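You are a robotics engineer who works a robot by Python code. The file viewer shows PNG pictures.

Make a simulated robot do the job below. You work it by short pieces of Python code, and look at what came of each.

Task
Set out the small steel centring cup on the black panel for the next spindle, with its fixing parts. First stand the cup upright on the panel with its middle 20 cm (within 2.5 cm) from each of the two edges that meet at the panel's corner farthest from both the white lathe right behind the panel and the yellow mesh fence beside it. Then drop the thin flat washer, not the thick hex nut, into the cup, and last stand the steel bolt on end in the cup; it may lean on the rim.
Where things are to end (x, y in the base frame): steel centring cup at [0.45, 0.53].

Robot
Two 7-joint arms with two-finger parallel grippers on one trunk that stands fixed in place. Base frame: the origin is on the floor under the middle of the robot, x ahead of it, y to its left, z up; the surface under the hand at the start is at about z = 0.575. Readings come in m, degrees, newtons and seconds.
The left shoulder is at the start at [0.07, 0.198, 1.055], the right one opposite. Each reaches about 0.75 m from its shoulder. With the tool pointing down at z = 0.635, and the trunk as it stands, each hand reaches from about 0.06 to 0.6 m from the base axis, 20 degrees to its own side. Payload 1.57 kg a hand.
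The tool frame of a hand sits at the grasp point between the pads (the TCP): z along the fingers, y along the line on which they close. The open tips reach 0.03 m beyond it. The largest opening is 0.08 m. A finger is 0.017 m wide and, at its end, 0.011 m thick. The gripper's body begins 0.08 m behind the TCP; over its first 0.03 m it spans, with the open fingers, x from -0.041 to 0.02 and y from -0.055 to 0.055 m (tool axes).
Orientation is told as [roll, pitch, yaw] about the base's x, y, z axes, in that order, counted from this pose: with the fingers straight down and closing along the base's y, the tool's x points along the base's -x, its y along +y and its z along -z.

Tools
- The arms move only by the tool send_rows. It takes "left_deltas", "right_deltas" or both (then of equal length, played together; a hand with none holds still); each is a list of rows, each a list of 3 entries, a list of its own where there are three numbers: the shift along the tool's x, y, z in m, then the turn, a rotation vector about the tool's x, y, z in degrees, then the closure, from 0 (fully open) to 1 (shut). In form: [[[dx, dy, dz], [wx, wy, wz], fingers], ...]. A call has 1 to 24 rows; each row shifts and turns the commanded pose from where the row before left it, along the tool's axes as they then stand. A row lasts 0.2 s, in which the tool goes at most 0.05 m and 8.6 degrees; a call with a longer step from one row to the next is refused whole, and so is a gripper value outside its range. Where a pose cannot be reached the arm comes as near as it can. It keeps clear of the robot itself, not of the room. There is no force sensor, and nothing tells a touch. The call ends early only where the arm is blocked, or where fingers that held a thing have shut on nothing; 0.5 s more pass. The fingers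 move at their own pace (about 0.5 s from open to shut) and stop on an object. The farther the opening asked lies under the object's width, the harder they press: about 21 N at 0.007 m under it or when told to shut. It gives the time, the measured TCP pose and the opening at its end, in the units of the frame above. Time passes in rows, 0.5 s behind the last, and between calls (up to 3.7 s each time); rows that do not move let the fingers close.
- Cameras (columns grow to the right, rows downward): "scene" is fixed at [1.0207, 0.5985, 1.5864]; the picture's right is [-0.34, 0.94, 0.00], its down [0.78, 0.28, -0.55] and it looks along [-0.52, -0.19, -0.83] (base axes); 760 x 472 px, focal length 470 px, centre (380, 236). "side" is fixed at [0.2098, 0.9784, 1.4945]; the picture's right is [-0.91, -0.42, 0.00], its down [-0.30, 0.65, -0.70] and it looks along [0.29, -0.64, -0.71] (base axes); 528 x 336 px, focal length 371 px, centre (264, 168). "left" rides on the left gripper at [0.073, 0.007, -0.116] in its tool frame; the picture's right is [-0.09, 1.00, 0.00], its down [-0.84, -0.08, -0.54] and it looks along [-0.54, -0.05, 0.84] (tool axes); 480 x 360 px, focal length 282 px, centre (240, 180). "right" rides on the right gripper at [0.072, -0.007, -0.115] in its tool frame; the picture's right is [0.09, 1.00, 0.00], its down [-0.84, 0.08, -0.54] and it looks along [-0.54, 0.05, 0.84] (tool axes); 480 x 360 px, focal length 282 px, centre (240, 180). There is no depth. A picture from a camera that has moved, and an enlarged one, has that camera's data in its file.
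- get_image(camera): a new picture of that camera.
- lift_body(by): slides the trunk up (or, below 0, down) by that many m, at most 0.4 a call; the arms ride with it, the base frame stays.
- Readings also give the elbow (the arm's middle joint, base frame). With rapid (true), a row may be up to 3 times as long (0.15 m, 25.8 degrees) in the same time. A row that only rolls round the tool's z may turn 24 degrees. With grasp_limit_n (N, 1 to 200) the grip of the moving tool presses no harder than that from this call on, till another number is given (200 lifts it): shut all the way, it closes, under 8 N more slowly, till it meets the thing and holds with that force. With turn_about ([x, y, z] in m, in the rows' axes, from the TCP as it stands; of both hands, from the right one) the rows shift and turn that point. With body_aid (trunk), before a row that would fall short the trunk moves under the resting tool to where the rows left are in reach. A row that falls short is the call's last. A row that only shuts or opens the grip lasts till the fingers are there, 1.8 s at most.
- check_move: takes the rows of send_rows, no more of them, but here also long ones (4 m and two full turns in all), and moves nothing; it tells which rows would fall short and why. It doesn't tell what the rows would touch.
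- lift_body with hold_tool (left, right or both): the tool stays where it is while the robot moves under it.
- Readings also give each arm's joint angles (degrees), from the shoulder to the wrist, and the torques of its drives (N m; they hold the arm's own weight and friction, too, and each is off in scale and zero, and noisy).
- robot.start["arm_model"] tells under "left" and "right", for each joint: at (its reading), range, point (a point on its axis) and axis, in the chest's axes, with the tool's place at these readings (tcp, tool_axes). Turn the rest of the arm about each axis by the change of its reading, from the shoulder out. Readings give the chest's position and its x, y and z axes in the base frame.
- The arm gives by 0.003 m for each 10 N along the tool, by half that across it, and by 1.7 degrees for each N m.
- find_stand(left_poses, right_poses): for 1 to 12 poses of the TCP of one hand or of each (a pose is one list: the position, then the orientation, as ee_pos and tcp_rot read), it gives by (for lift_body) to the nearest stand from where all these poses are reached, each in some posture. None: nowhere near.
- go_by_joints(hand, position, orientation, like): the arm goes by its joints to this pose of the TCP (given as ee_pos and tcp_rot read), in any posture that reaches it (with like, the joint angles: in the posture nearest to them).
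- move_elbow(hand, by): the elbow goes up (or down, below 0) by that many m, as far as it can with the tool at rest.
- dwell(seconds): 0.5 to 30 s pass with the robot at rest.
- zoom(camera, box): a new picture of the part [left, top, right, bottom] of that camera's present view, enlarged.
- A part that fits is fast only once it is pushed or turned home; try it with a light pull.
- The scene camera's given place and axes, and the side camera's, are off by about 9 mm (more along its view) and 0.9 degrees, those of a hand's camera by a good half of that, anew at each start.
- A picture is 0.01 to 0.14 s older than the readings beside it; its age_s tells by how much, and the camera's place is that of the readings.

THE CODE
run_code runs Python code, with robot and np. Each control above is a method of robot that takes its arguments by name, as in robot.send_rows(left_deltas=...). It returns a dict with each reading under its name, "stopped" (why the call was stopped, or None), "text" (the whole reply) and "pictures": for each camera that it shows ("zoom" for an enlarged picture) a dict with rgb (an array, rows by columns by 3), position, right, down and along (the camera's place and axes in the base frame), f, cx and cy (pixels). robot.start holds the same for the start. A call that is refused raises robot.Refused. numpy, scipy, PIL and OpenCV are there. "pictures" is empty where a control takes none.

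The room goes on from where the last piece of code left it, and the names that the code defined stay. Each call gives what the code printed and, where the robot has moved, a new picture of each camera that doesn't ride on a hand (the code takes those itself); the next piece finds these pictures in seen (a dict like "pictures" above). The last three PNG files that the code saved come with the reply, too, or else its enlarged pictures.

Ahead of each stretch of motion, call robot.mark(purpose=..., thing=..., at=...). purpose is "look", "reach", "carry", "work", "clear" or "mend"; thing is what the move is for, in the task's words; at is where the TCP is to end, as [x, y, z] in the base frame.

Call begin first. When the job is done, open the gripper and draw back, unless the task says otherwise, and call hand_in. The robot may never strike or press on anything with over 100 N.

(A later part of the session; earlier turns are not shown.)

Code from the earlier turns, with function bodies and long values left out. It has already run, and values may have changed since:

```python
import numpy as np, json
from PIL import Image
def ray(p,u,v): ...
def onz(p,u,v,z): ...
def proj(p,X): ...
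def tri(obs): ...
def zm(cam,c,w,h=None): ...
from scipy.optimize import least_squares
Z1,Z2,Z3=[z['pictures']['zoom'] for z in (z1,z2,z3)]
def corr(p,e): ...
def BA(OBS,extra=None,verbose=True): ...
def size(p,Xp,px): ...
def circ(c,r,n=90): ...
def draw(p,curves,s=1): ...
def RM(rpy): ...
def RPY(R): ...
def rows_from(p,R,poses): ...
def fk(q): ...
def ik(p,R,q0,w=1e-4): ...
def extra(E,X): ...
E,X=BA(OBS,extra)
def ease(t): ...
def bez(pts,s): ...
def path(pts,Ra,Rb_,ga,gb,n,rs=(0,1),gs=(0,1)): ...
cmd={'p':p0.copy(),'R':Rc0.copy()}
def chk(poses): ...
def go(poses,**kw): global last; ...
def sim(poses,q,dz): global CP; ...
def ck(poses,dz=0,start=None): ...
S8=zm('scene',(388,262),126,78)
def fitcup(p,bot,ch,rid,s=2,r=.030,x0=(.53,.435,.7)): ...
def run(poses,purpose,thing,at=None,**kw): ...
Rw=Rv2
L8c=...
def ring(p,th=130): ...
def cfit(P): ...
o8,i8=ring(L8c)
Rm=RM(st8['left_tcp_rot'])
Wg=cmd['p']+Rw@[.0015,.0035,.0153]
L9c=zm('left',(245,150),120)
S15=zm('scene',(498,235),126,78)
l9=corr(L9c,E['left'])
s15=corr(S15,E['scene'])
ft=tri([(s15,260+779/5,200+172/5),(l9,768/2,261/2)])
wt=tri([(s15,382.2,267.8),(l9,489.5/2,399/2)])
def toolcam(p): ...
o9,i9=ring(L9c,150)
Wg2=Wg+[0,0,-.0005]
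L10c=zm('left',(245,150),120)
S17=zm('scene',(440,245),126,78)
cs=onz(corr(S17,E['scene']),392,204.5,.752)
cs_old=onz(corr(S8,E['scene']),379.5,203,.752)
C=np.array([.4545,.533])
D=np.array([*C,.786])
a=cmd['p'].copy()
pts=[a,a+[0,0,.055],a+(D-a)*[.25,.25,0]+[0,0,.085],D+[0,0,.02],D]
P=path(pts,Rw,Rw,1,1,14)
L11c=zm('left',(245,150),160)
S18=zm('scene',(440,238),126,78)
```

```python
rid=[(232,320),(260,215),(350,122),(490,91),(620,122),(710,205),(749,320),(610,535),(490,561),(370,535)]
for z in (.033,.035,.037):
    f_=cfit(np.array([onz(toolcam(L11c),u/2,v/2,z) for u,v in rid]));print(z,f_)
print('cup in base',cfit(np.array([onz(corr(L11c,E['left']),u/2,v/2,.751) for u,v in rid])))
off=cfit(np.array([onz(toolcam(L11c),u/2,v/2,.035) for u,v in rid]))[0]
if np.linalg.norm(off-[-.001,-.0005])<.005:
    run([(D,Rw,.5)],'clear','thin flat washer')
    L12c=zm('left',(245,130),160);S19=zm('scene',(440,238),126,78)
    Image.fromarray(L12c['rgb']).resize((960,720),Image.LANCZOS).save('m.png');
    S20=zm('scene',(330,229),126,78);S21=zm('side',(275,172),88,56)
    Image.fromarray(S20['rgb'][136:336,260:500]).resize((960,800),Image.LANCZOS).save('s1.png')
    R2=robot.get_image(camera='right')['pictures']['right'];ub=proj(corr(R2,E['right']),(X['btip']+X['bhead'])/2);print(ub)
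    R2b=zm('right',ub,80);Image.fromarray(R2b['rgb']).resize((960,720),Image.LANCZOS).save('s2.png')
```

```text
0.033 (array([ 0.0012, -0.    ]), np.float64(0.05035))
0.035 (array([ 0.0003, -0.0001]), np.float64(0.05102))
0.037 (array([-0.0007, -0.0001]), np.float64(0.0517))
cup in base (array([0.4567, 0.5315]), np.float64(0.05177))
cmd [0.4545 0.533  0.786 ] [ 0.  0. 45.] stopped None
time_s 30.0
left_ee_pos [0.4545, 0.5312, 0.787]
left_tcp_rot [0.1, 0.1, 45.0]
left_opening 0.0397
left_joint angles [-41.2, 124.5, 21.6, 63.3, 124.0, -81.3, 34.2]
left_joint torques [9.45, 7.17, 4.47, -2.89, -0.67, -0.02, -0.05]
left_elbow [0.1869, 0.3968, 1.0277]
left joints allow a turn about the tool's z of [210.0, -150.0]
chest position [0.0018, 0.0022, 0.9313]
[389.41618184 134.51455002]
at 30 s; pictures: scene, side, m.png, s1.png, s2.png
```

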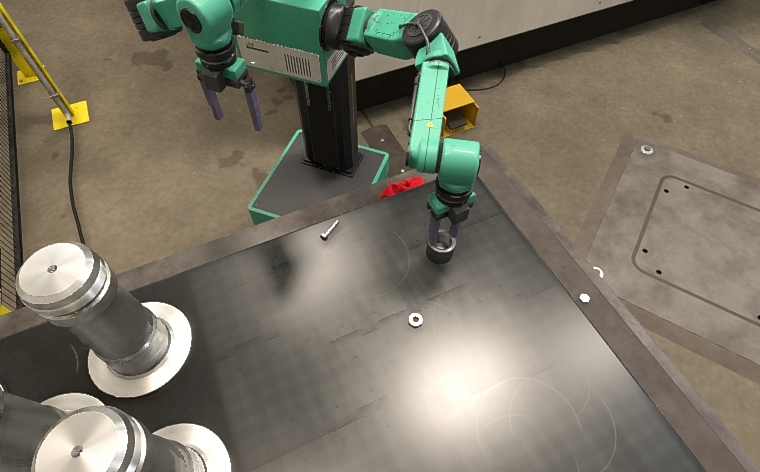

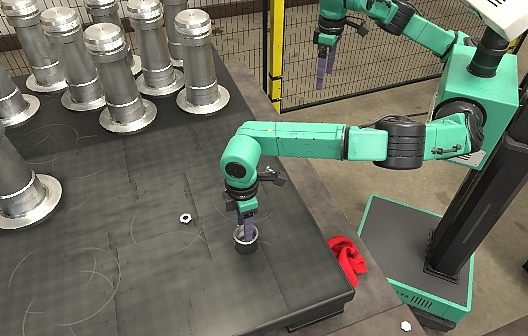

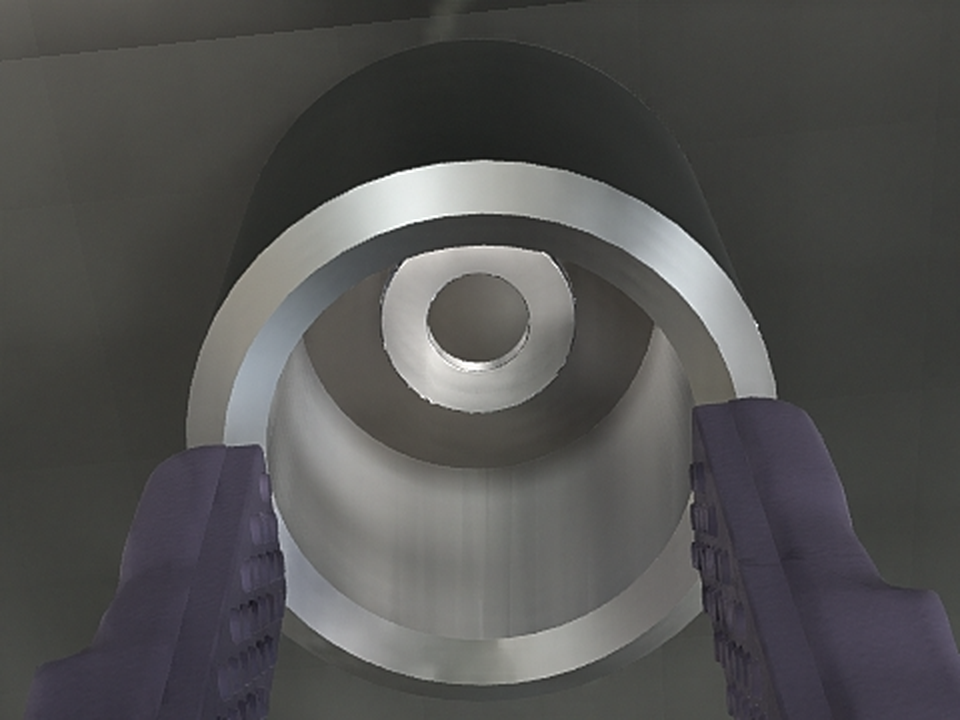

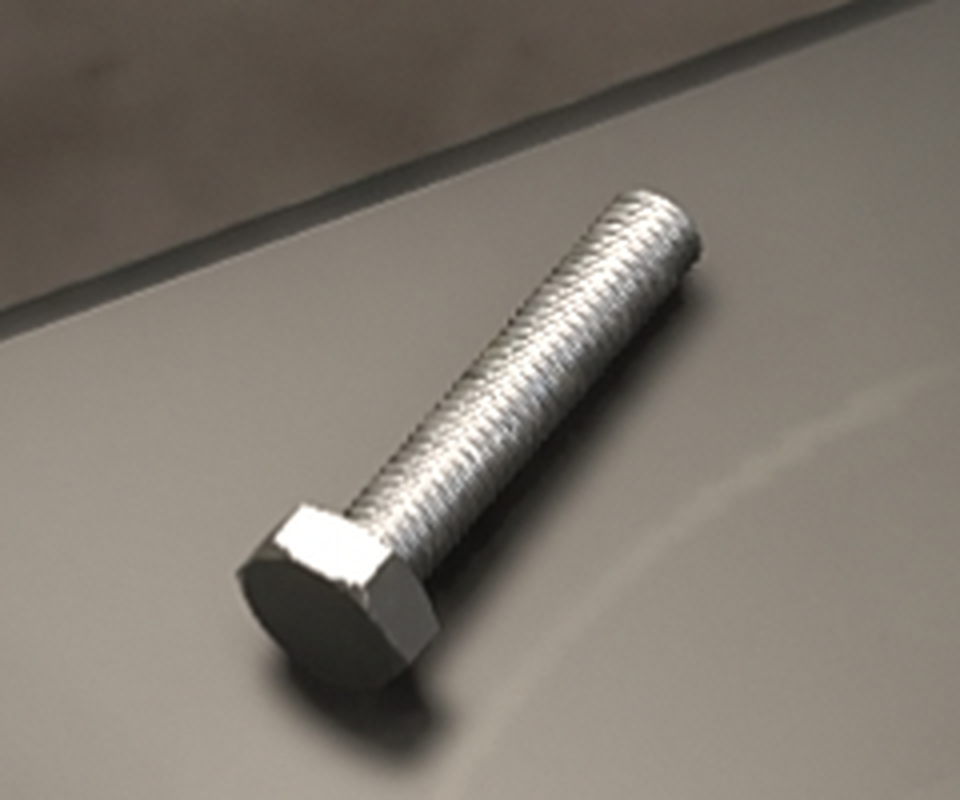

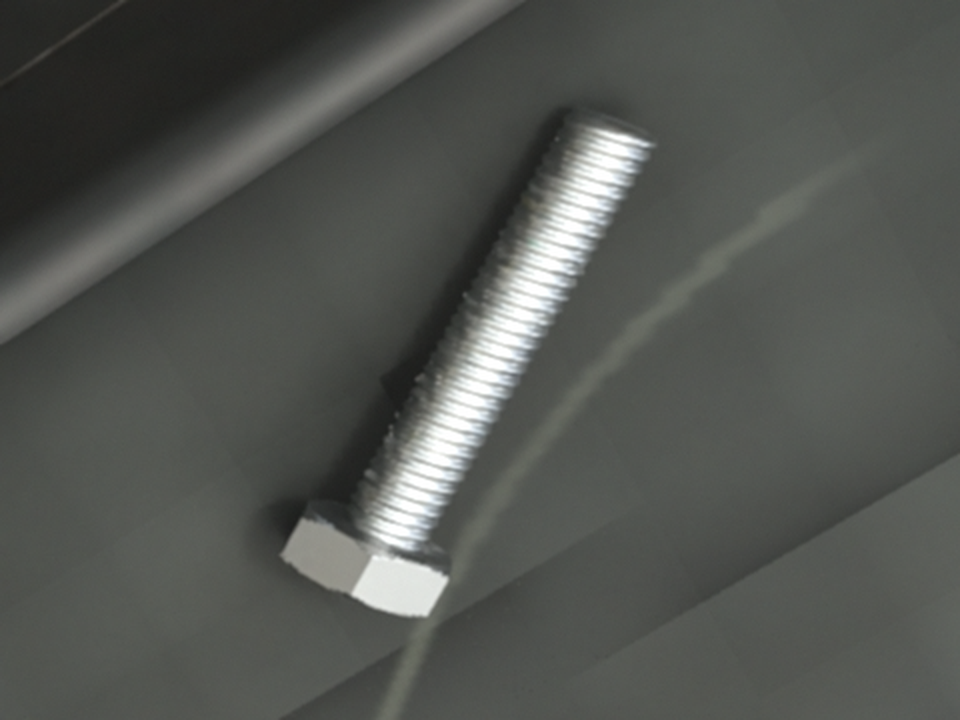

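```python
st12=last
wc=onz(toolcam(L12c),479/2,321/2,.0365+.0415);print('washer in tool',wc)
s20=corr(S20,E['scene']);r2=corr(R2b,E['right'])
bh=tri([(s20,260+320/4,136+622/4),(r2,358/2,580/2),(corr(Z3,E['side']),379,112.5)]);bt=tri([(s20,260+660/4,136+232/4),(r2,610/2,127/2),(corr(Z3,E['side']),433,142)]);print(bh,bt)
d=bh[0]-bt[0];yb=np.degrees(np.arctan2(d[1],d[0]));print(np.linalg.norm(d),yb)
ub_=np.array([np.cos(np.radians(yb)),np.sin(np.radians(yb)),0])
for a_ in (8,10,12):
    Rb_=RM([0,a_,yb]);G=np.array([bh[0][0]+.001,bh[0][1],.7075]);b=G-.0245*Rb_[:,2];pre=b+[0,0,.022]
    a=cmd['p'].copy()
    P=path([a,a+[0,0,.035],pre+[-.01,.03,.06],pre],Rw,Rb_,.5,.5,14,rs=(.1,.92))
    print(a_,b.round(4),robot.check_move(left_deltas=rows_from(cmd['p'],cmd['R'],P+path([pre,b+[.002,-.001,-.001]],Rb_,Rb_,.5,.5,4)))['text'])
```

```text
washer in tool [-0.00159896 -0.00060965  0.078     ]
(array([0.5133021 , 0.27685095, 0.70720848]), [array([-0.1,  0.3]), array([0.4, 0.7]), array([0.4, 0. ])]) (array([0.45839842, 0.28690645, 0.70314529]), [array([-1.3, -1.2]), array([0.4, 1.2]), array([-0.1,  0.7])])
0.05596459865217985 -10.378584832000547
8 [0.5177 0.2762 0.7318] every row is in reach
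10 [0.5185 0.2761 0.7316] every row is in reach
12 [0.5193 0.2759 0.7315] every row is in reach
at 30 s; pictures: scene, side
```

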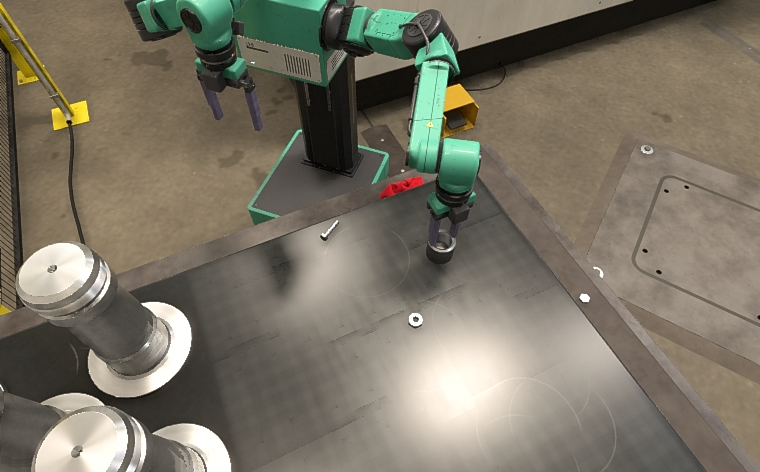

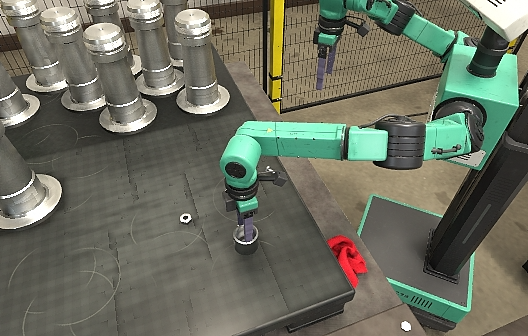

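```python
Rb_=RM([0,11,yb]);b=G-.0245*Rb_[:,2];pre=b+[0,0,.022];a=cmd['p'].copy()
P=path([a,a+[0,0,.035],pre+[-.01,.03,.06],pre],Rw,Rb_,.5,.5,14,rs=(.1,.92))
run(P,'reach','steel bolt',at=b)
st13=last
L13c=zm('left',(243,110),180);S22=zm('scene',(326,226),126,78);S23=zm('side',(272,166),88,56)
Image.fromarray(L13c['rgb']).resize((960,720),Image.LANCZOS).save('m.png');Image.fromarray(S22['rgb']).save('s1.png');Image.fromarray(S23['rgb']).save('s2.png')
```

```text
cmd [0.5189 0.276  0.7535] [  0.   11.  -10.4] stopped None
time_s 33.1
left_ee_pos [0.5191, 0.2744, 0.7548]
left_tcp_rot [-0.1, 11.2, -10.2]
left_opening 0.0397
left_joint angles [-60.5, 146.6, 47.8, 73.2, 124.4, -86.2, 15.8]
left_joint torques [13.33, 1.55, 4.71, -2.43, -0.59, -0.1, -0.02]
left_elbow [0.2699, 0.3182, 1.0242]
left joints allow a turn about the tool's z of [190.0, -150.0]
chest position [0.0018, 0.0018, 0.9297]
at 33 s; pictures: scene, side, m.png, s1.png, s2.png
```

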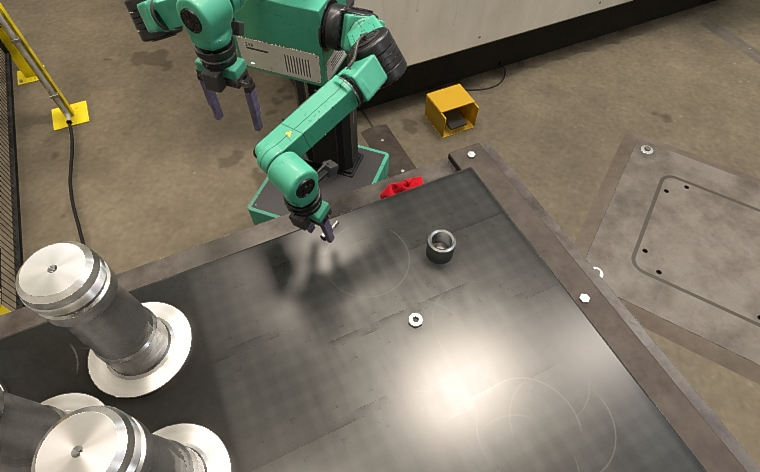

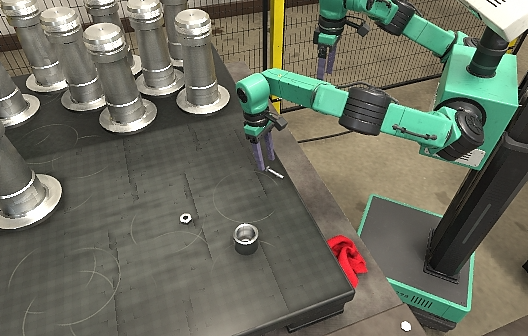

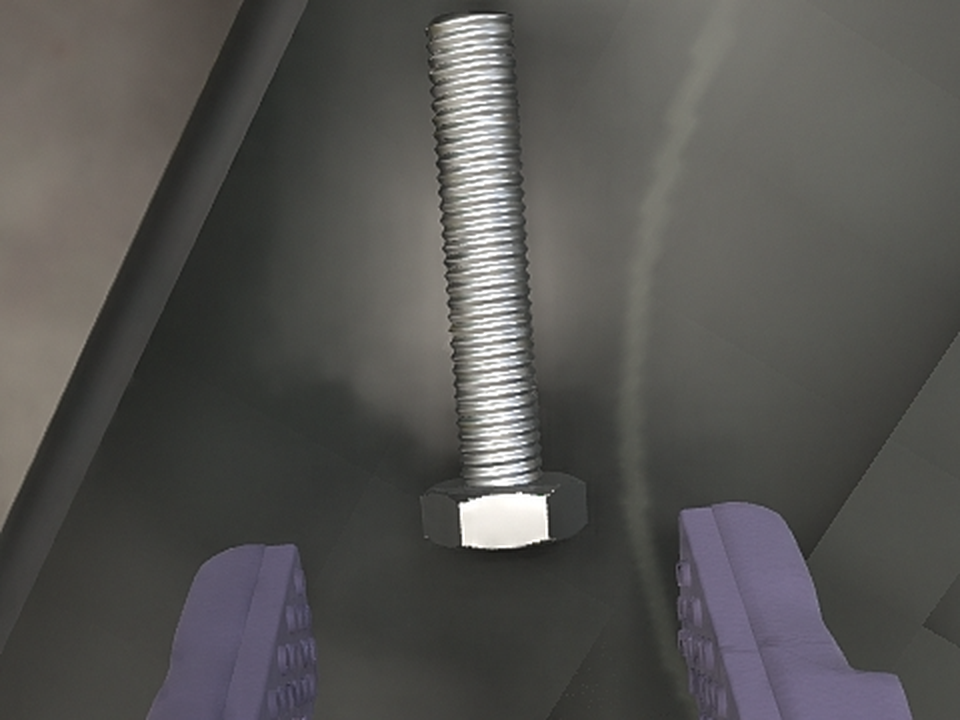

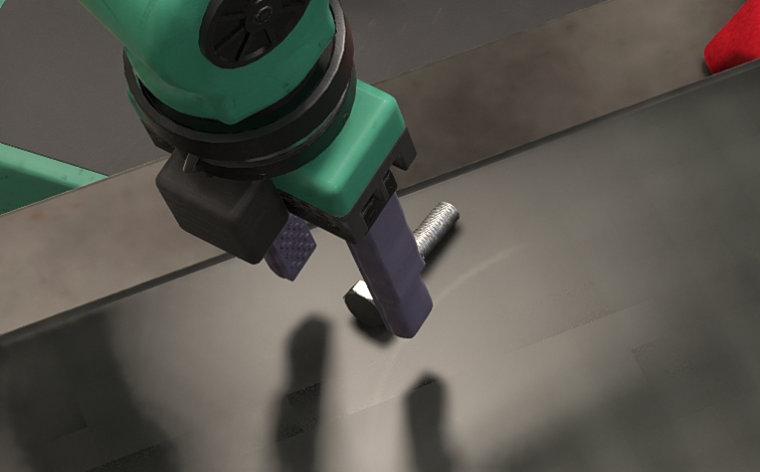

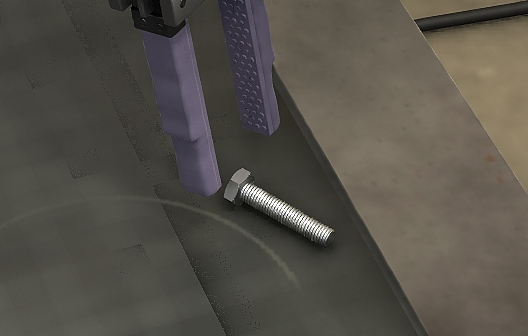

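```python
def handcam(p,pm,Rm):
    q=toolcam(p);q['position']=pm+Rm@(q['position']+[.0013,.0008,0])
    for k in('right','down','along'): q[k]=Rm@q[k]
    return q
def anchor(p,pairs):
    # shift a fixed camera sideways so that known points fall on their pixels
    q=dict(p);d=np.zeros(3)
    for Wp,uv in pairs:
        o,r_=ray(p,*uv);v=Wp-o;d+=v-r_*(v@r_)
    q['position']=p['position']+d/len(pairs);return q
pm=np.array(st13['left_ee_pos']);Rm=RM(st13['left_tcp_rot']);h13=handcam(L13c,pm,Rm)
s23=anchor(corr(S23,E['side']),[(pm+Rm@[-.0082,-.0203,.03],(242,128)),(pm+Rm@[.0082,-.0203,.03],(269,136))])
print(s23['position']-corr(S23,E['side'])['position'])
tip=tri([(h13,471/2,19/2),(s23,330,238)]);flat=tri([(h13,504/2,521/2),(s23,240,175)]);print(tip,flat)
cs_=[onz(h13,u/2,v/2,.7075).round(4) for u,v in [(420,497),(425,541),(585,483),(587,529)]];print(cs_,onz(h13,471/2,19/2,.7045))
hc=np.mean(cs_,axis=0);d=hc-onz(h13,471/2,19/2,.7045);print('head centre',hc,np.degrees(np.arctan2(d[1],d[0])),np.linalg.norm(d))
```

```text
[-0.00092881 -0.00096644  0.00053821]
(array([0.45627504, 0.28803212, 0.70537613]), [array([-0.9, -1.2]), array([-0.5,  0.1])]) (array([0.50757726, 0.2781986 , 0.71738225]), [array([0.3, 0.6]), array([0.3, 0.1])])
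[array([0.5043, 0.2688, 0.7075]), array([0.5096, 0.2679, 0.7075]), array([0.5078, 0.2879, 0.7075]), array([0.5132, 0.2869, 0.7075])] [0.45648508 0.28815352 0.7045    ]
head centre [0.508725 0.277875 0.7075  ] -11.13110493699034 0.053325947602283555
at 33 s; pictures: none, as the robot has not moved
```

```python
a=cmd['p'].copy();b=a+[-.0027,.0018,-.0221];Rb2=RM([0,11,yb-.8])
P=path([a,a+[-.0027,.0018,-.01],b],Rb_,Rb2,.5,.55,4)+[(b,Rb2,.62),(b,Rb2,1)]
run(P,'reach','steel bolt')
st14=last
L14c=zm('left',(243,115),200);S24=zm('scene',(326,226),126,78);S25=zm('side',(272,166),88,56)
Image.fromarray(L14c['rgb']).resize((960,720),Image.LANCZOS).save('m.png');Image.fromarray(S24['rgb']).save('s1.png');Image.fromarray(S25['rgb']).save('s2.png')
```

```text
cmd [0.5162 0.2778 0.7314] [  0.   11.  -11.2] stopped None
time_s 35.0
left_ee_pos [0.5171, 0.2775, 0.7334]
left_tcp_rot [0.0, 11.0, -11.3]
left_opening 0.0185
left_joint angles [-62.0, 145.6, 46.8, 75.4, 123.1, -82.9, 15.6]
left_joint torques [12.63, 2.22, 5.07, -2.79, -0.55, -0.16, -0.07]
left_elbow [0.2712, 0.3231, 1.0147]
left joints allow a turn about the tool's z of [190.0, -150.0]
chest position [0.0018, 0.0017, 0.9297]
at 35 s; pictures: scene, side, m.png, s1.png, s2.png
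```

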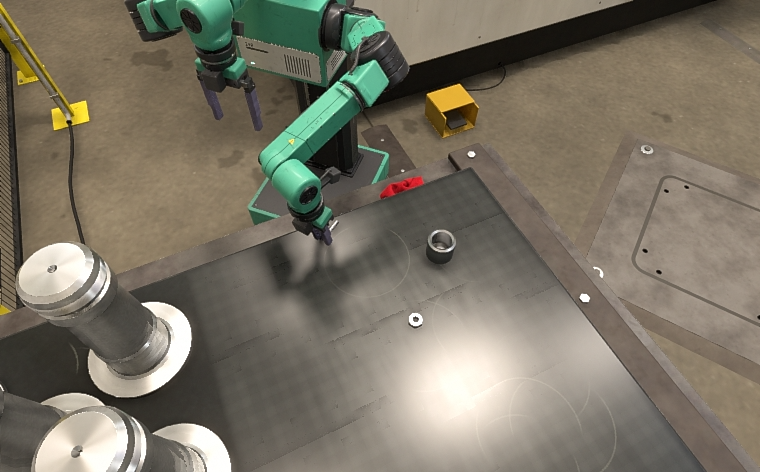

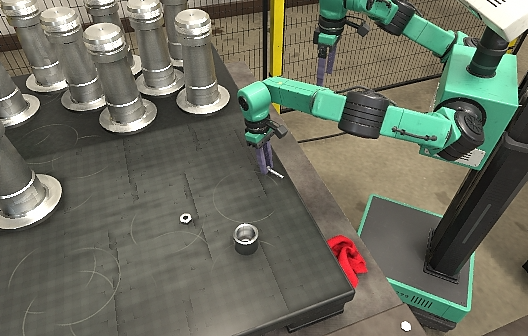

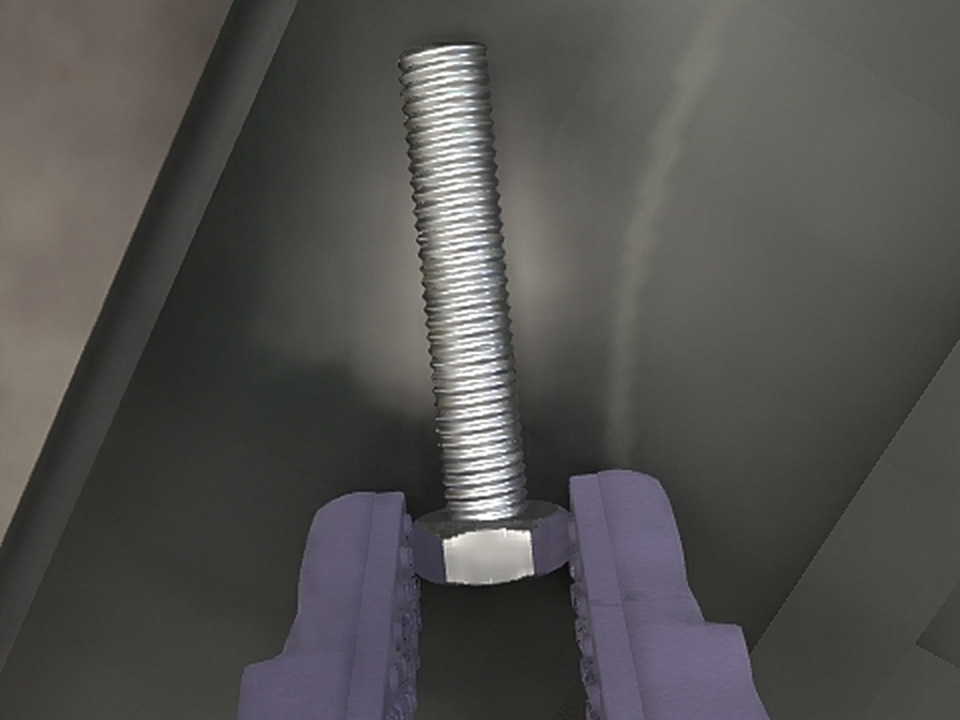

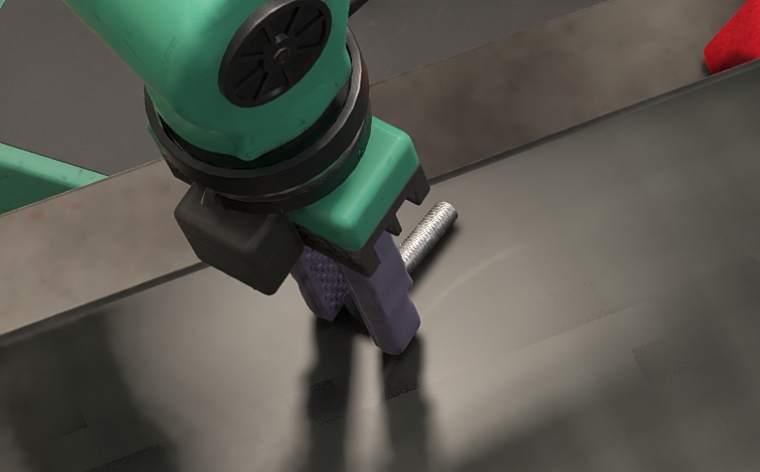

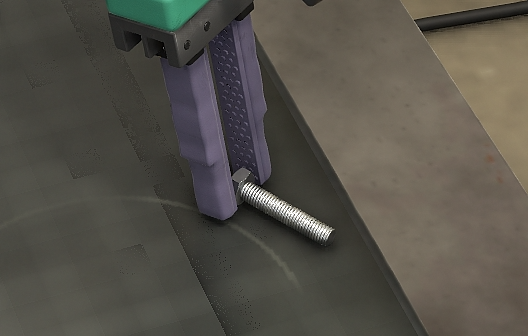

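```python
pm=np.array(st14['left_ee_pos']);Rm=RM(st14['left_tcp_rot']);h14=handcam(L14c,pm,Rm)
tipT=Rm.T@(onz(h14,442/2,50/2,.7054)-pm);headT=Rm.T@(onz(h14,491/2,541/2,.709)-pm);axT=(headT-tipT)/np.linalg.norm(headT-tipT)
print(tipT,headT,np.linalg.norm(tipT-headT))
WC=np.array([.4556,.5314])
Rf=RM([0,-64,25]);print('lean',np.degrees(np.arccos((Rf@axT)[2])))
fin=np.array([*WC,.7095])-Rf@tipT;hov=fin+[0,0,.05]
camT=np.array([[x,y,z] for x,z in((.088,-.106),(.104,-.133)) for y in(-.012,.026)])
def fingpts(op): return np.array([[x,s*(op/2+y),z] for x in(-.0085,.0085) for s in(-1,1) for y in(0,.005,.011) for z in np.arange(-.04,.031,.005)])
def rimclear(p,R,op):
    Q=p+fingpts(op)@R.T;r=np.linalg.norm(Q[:,:2]-WC,axis=1);top=.7525-.75*np.abs(r-.026);m=(r>.02)&(r<.032)
    return (Q[m,2]-top[m]).min().round(4)
print(fin,'cam z',(fin+camT@Rf.T)[:,2].min(),'rim',rimclear(fin,Rf,.0185),rimclear(fin,Rf,.028))
a=cmd['p'].copy();Ra=cmd['R']
ha=a+Ra@headT;hb=hov+Rf@headT
PH=path([ha,ha+[0,.01,.085],hb+(ha-hb)*[.35,.35,0]+[0,0,.03],hb+[0,0,.02],hb],Ra,Rf,1,1,22,rs=(.05,.88))
P=[(p-R@headT,R,1) for p,R,_ in PH]
for p,R,_ in P:
    t_=p+R@tipT;cm=p+camT@R.T
    print(t_.round(3),round(np.linalg.norm(t_[:2]-WC),3),'cam',cm[:,2].min().round(3),np.linalg.norm(cm[:,:2]-WC,axis=1).min().round(3),'wrist',(p-.21*R[:,2]).round(2),RPY(R).round(0))
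chk(P+[(fin+[0,0,.025],Rf,1),(fin,Rf,1)])
```

```text
[ 0.05403822 -0.00055536  0.03902803] [3.08031189e-03 6.90011316e-05 2.54554393e-02] 0.052738163564462336
lean 11.106045691115144
[0.44504302 0.52708997 0.775178  ] cam z 0.7400067792127716 rim 0.0034 0.0028
[0.457 0.289 0.705] 0.242 cam 0.854 0.213 wrist [0.56 0.27 0.94] [  0.  11. -11.]
[0.457 0.29  0.711] 0.241 cam 0.86 0.212 wrist [0.56 0.27 0.95] [  0.  11. -11.]
[0.456 0.293 0.72 ] 0.238 cam 0.869 0.209 wrist [0.55 0.27 0.95] [  0.  11. -11.]
[0.456 0.297 0.728] 0.234 cam 0.876 0.208 wrist [0.54 0.28 0.97] [  1.   8. -10.]
[0.455 0.305 0.738] 0.226 cam 0.884 0.203 wrist [0.52 0.29 0.98] [ 2.  4. -8.]
[0.453 0.317 0.747] 0.215 cam 0.891 0.196 wrist [0.5 0.3 1. ] [ 3. -1. -6.]
[0.452 0.332 0.756] 0.199 cam 0.896 0.188 wrist [0.48 0.31 1.01] [ 4. -6. -4.]
[0.45  0.351 0.765] 0.18 cam 0.898 0.178 wrist [0.45 0.33 1.02] [  5. -11.  -2.]
[0.448 0.374 0.771] 0.158 cam 0.898 0.169 wrist [0.43 0.35 1.02] [  6. -17.   0.]
[0.447 0.398 0.776] 0.134 cam 0.894 0.162 wrist [0.4  0.37 1.02] [  7. -23.   3.]
[0.446 0.422 0.779] 0.109 cam 0.887 0.156 wrist [0.37 0.39 1.02] [  7. -30.   5.]
[0.446 0.446 0.78 ] 0.086 cam 0.876 0.153 wrist [0.35 0.4  1.01] [  7. -36.   8.]
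[0.447 0.468 0.78 ] 0.064 cam 0.864 0.152 wrist [0.33 0.42 1.  ] [  7. -42.  10.]
[0.449 0.487 0.778] 0.045 cam 0.849 0.152 wrist [0.31 0.43 0.98] [  6. -48.  13.]
[0.451 0.502 0.776] 0.03 cam 0.834 0.151 wrist [0.3  0.44 0.97] [  5. -53.  16.]
[0.453 0.514 0.772] 0.018 cam 0.819 0.151 wrist [0.29 0.44 0.95] [  3. -58.  20.]
[0.456 0.522 0.769] 0.009 cam 0.802 0.149 wrist [0.28 0.44 0.93] [  1. -63.  24.]
[0.456 0.527 0.766] 0.004 cam 0.796 0.147 wrist [0.27 0.44 0.92] [ -0. -64.  25.]
[0.456 0.53  0.763] 0.001 cam 0.794 0.146 wrist [0.27 0.45 0.92] [ -0. -64.  25.]
[0.456 0.531 0.761] 0.0 cam 0.792 0.146 wrist [0.27 0.45 0.92] [ -0. -64.  25.]
[0.456 0.531 0.76 ] 0.0 cam 0.79 0.146 wrist [0.27 0.45 0.92] [ -0. -64.  25.]
[0.456 0.531 0.76 ] 0.0 cam 0.79 0.146 wrist [0.27 0.45 0.92] [ -0. -64.  25.]
max step 0.027449827988478996 6.725611829723703 every row is in reach
at 35 s; pictures: scene, side
```

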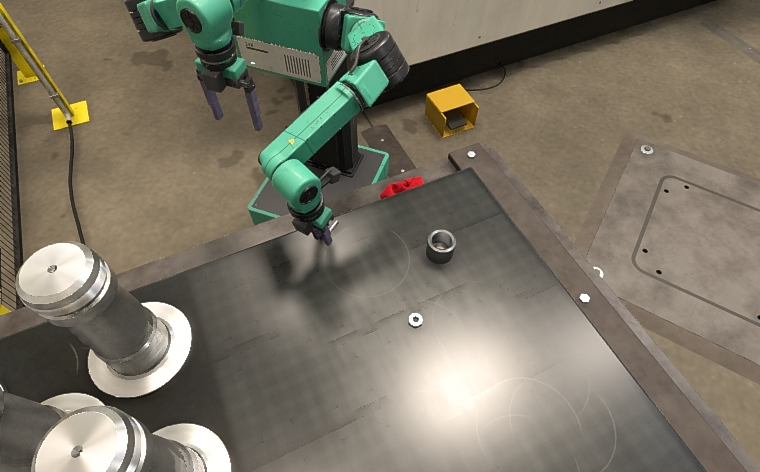

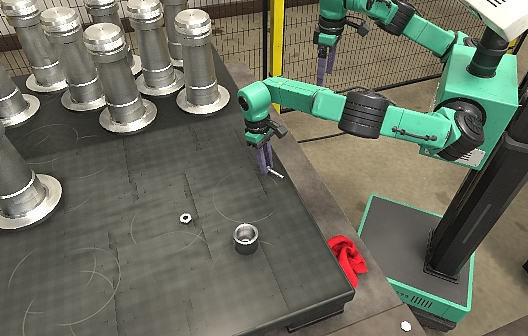

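```python
P=P[:-2]+P[-1:]
run(P,'carry','steel bolt',at=fin)
st15=last
L15c=zm('left',(243,115),200);L15=robot.get_image(camera='left')['pictures']['left'];S26=zm('scene',(441,232),126,78);S27=zm('side',(245,229),88,56)
Image.fromarray(np.hstack([L15c['rgb'],L15['rgb']])).resize((1920,720),Image.LANCZOS).save('m.png');Image.fromarray(S26['rgb']).resize((1520,944),Image.LANCZOS).save('s1.png');Image.fromarray(S27['rgb']).resize((1056,672),Image.LANCZOS).save('s2.png')
```

```text
cmd [0.445  0.5271 0.8252] [ -0. -64.  25.] stopped None
time_s 39.5
left_ee_pos [0.4446, 0.527, 0.8251]
left_tcp_rot [0.5, -63.8, 24.6]
left_opening 0.0185
left_joint angles [-21.2, 43.6, 39.1, 126.6, 28.6, -62.4, 27.2]
left_joint torques [3.41, 7.5, 5.29, 3.8, -0.85, 0.74, -0.09]
left_elbow [0.0277, 0.3828, 0.7648]
left joints allow a turn about the tool's z of [230.0, -310.0]
chest position [0.0024, 0.0017, 0.9301]
at 40 s; pictures: scene, side, m.png, s1.png, s2.png
```

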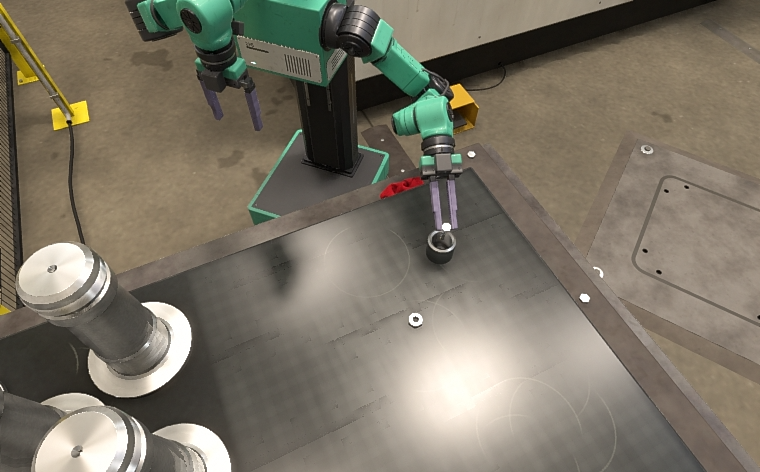

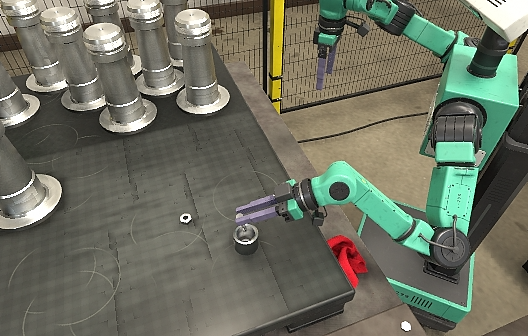

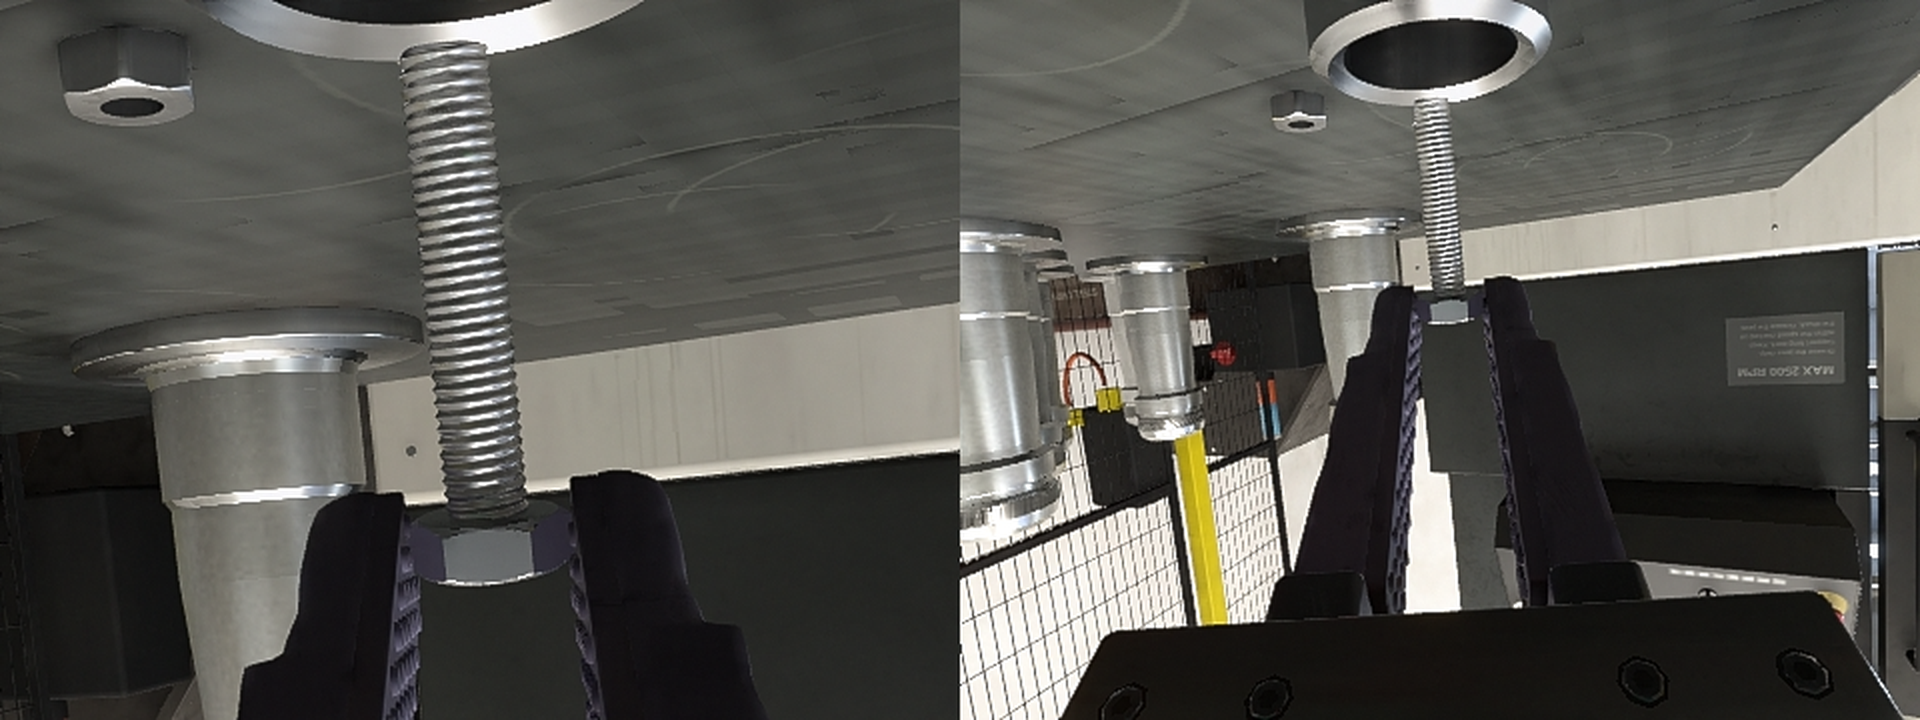

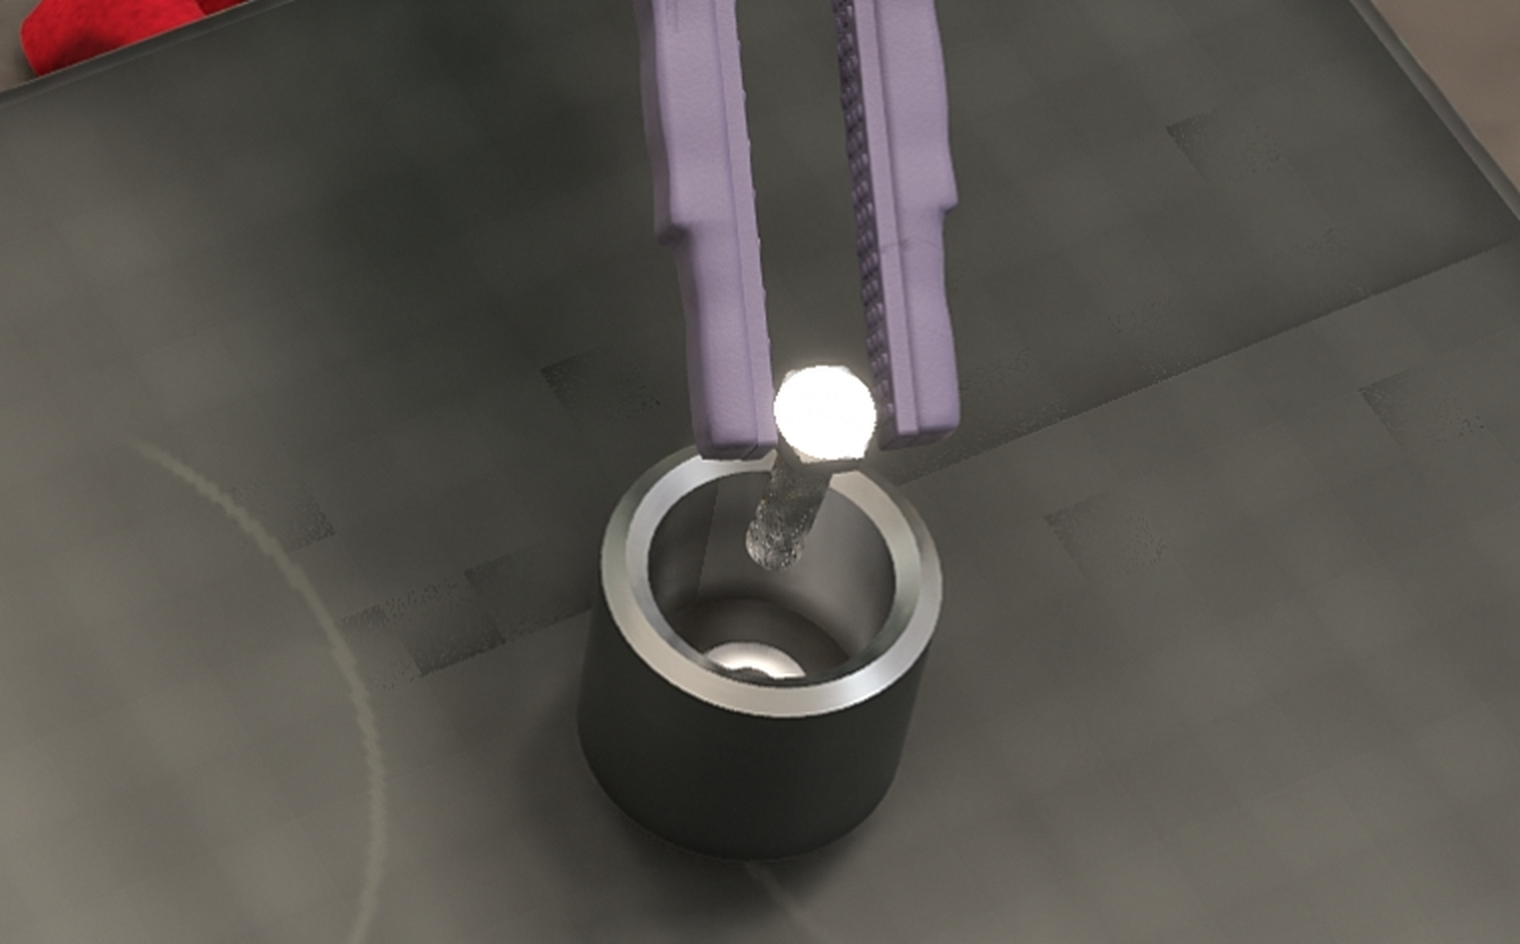

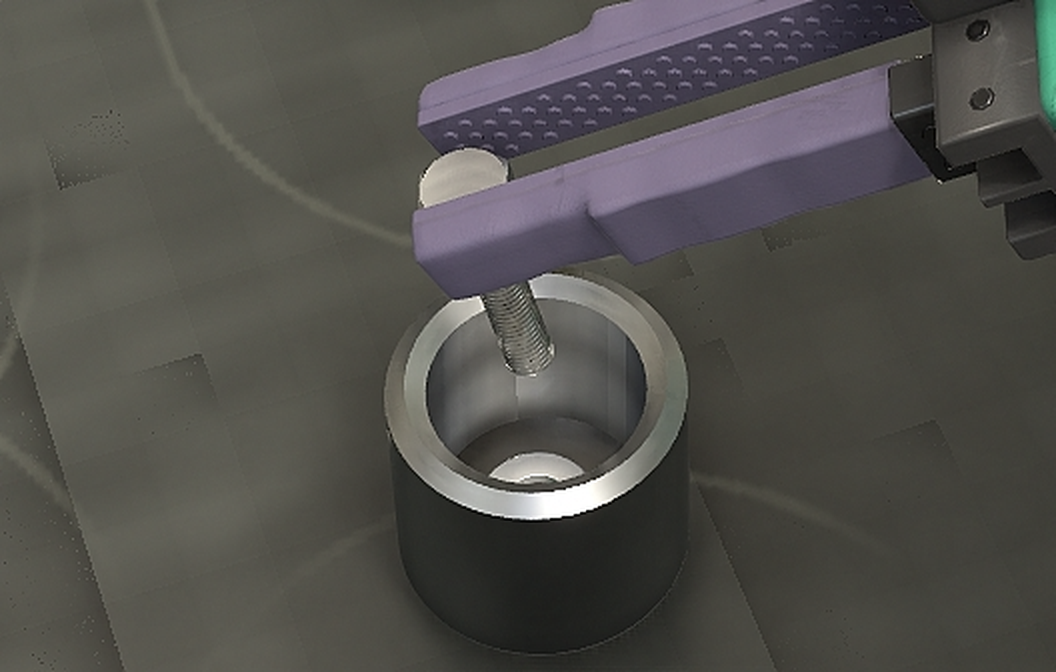

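```python
Cc=np.array([.455,.531,.752])
s26=anchor(corr(S26,E['scene']),[(Cc,(772.5/2,568/2))]);s27=anchor(corr(S27,E['side']),[(Cc,(536.5/2,382.5/2))])
tp=tri([(s26,774/2,544/2),(s27,529/2,357/2)]);print('tip',tp)
def fw(x):
    o=[]
    for p,pts,r in ((s26,[(706,654),(725,645),(750,641),(780,651),(803,673)],.0117),(s27,[(489,475),(510,458),(537,452),(565,458),(585,474)],.0117),(s26,[(747,667),(768,673)],.0062),(s27,[(521,482),(537,476),(555,481)],.0062)):
        o+=[np.linalg.norm(onz(p,u/2,v/2,x[2])[:2]-x[:2])-r for u,v in pts]
    return np.array(o)*1000
w_=least_squares(fw,[.455,.531,.71],x_scale=.001);print('washer',w_.x.round(4),w_.fun.round(2))
print('delta',(w_.x-tp[0]).round(4))
cv=[(circ(Cc,.026),(255,0,0)),(circ(w_.x,.0117,40),(0,255,0)),(circ(tp[0],.005,20),(255,255,0)),(circ(Cc-[0,0,.044],.022),(0,128,255))]
Image.fromarray(np.hstack([draw(s26,cv,2)[300:900,500:1050],draw(s27,cv,2)[72:672,260:810]])).save('m.png')
```

```text
tip (array([0.45603884, 0.53086923, 0.76042957]), [array([0.7, 0.8]), array([ 0.9, -0.7])])
washer [0.4556 0.5319 0.7107] [ 0.2   0.15  0.4  -0.07 -0.52  0.31  0.3   0.1  -0.15 -0.31  0.25  0.05
 -0.35 -0.19 -0.39]
delta [-0.0004  0.0011 -0.0498]
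at 40 s; pictures: m.png
```

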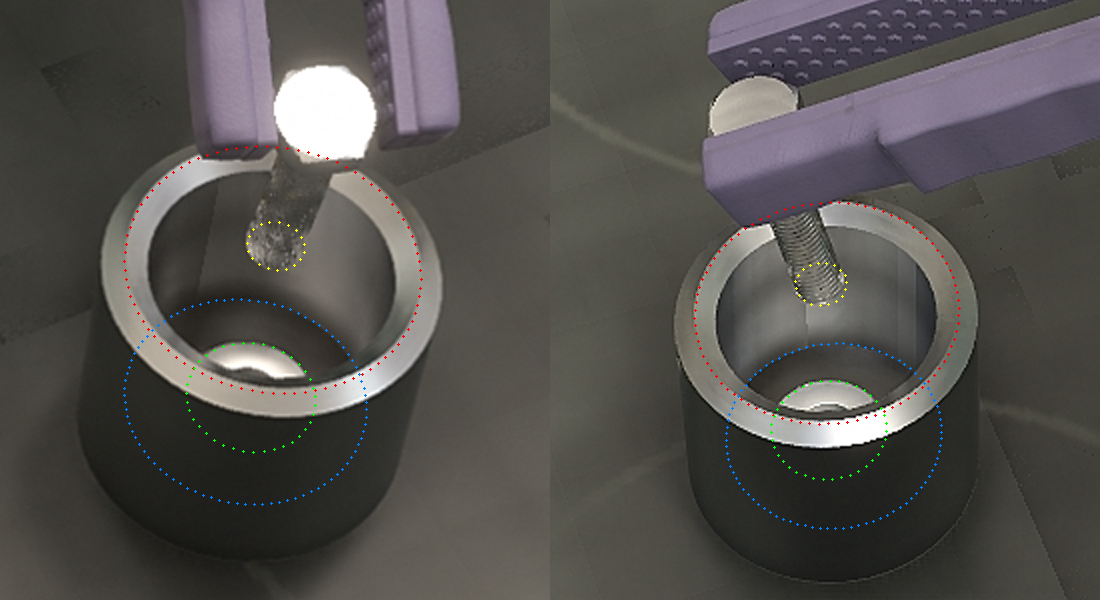

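```python
a=cmd['p'].copy();fin=a+[-.0003,.0009,-.051]
run(path([a,a+[-.0003,.0009,-.035],fin],Rf,Rf,1,1,7),'carry','steel bolt')
st16=last
L16=robot.get_image(camera='left')['pictures']['left'];L16c=zm('left',(243,150),160);S28=zm('scene',(441,232),126,78);S29=zm('side',(245,229),88,56)
s28=anchor(corr(S28,E['scene']),[(Cc,(772.5/2,568/2))]);s29=anchor(corr(S29,E['side']),[(Cc,(536.5/2,382.5/2))])
cv=[(circ(Cc,.026,30),(255,0,0)),(circ(w_.x,.0117,20),(0,255,0)),(circ(w_.x,.0062,12),(255,255,0))]
Image.fromarray(np.hstack([draw(s28,cv,3)[500:1300,780:1530],draw(s29,cv,3)[200:1000,430:1180]])).save('m.png')
Image.fromarray(np.hstack([L16c['rgb'],L16['rgb']])).resize((1920,720),Image.LANCZOS).save('s1.png')
```

```text
cmd [0.4447 0.528  0.7742] [  0. -64.  25.] stopped None
time_s 41.4
left_ee_pos [0.4445, 0.5283, 0.7763]
left_tcp_rot [0.5, -63.8, 24.6]
left_opening 0.0185
left_joint angles [-23.1, 37.6, 34.7, 123.8, 22.9, -54.6, 25.8]
left_joint torques [3.24, 6.97, 5.16, 4.4, -0.81, 0.81, -0.11]
left_elbow [0.0196, 0.3629, 0.7511]
left joints allow a turn about the tool's z of [240.0, -330.0]
chest position [0.0023, 0.0016, 0.9301]
at 41 s; pictures: scene, side, m.png, s1.png
```

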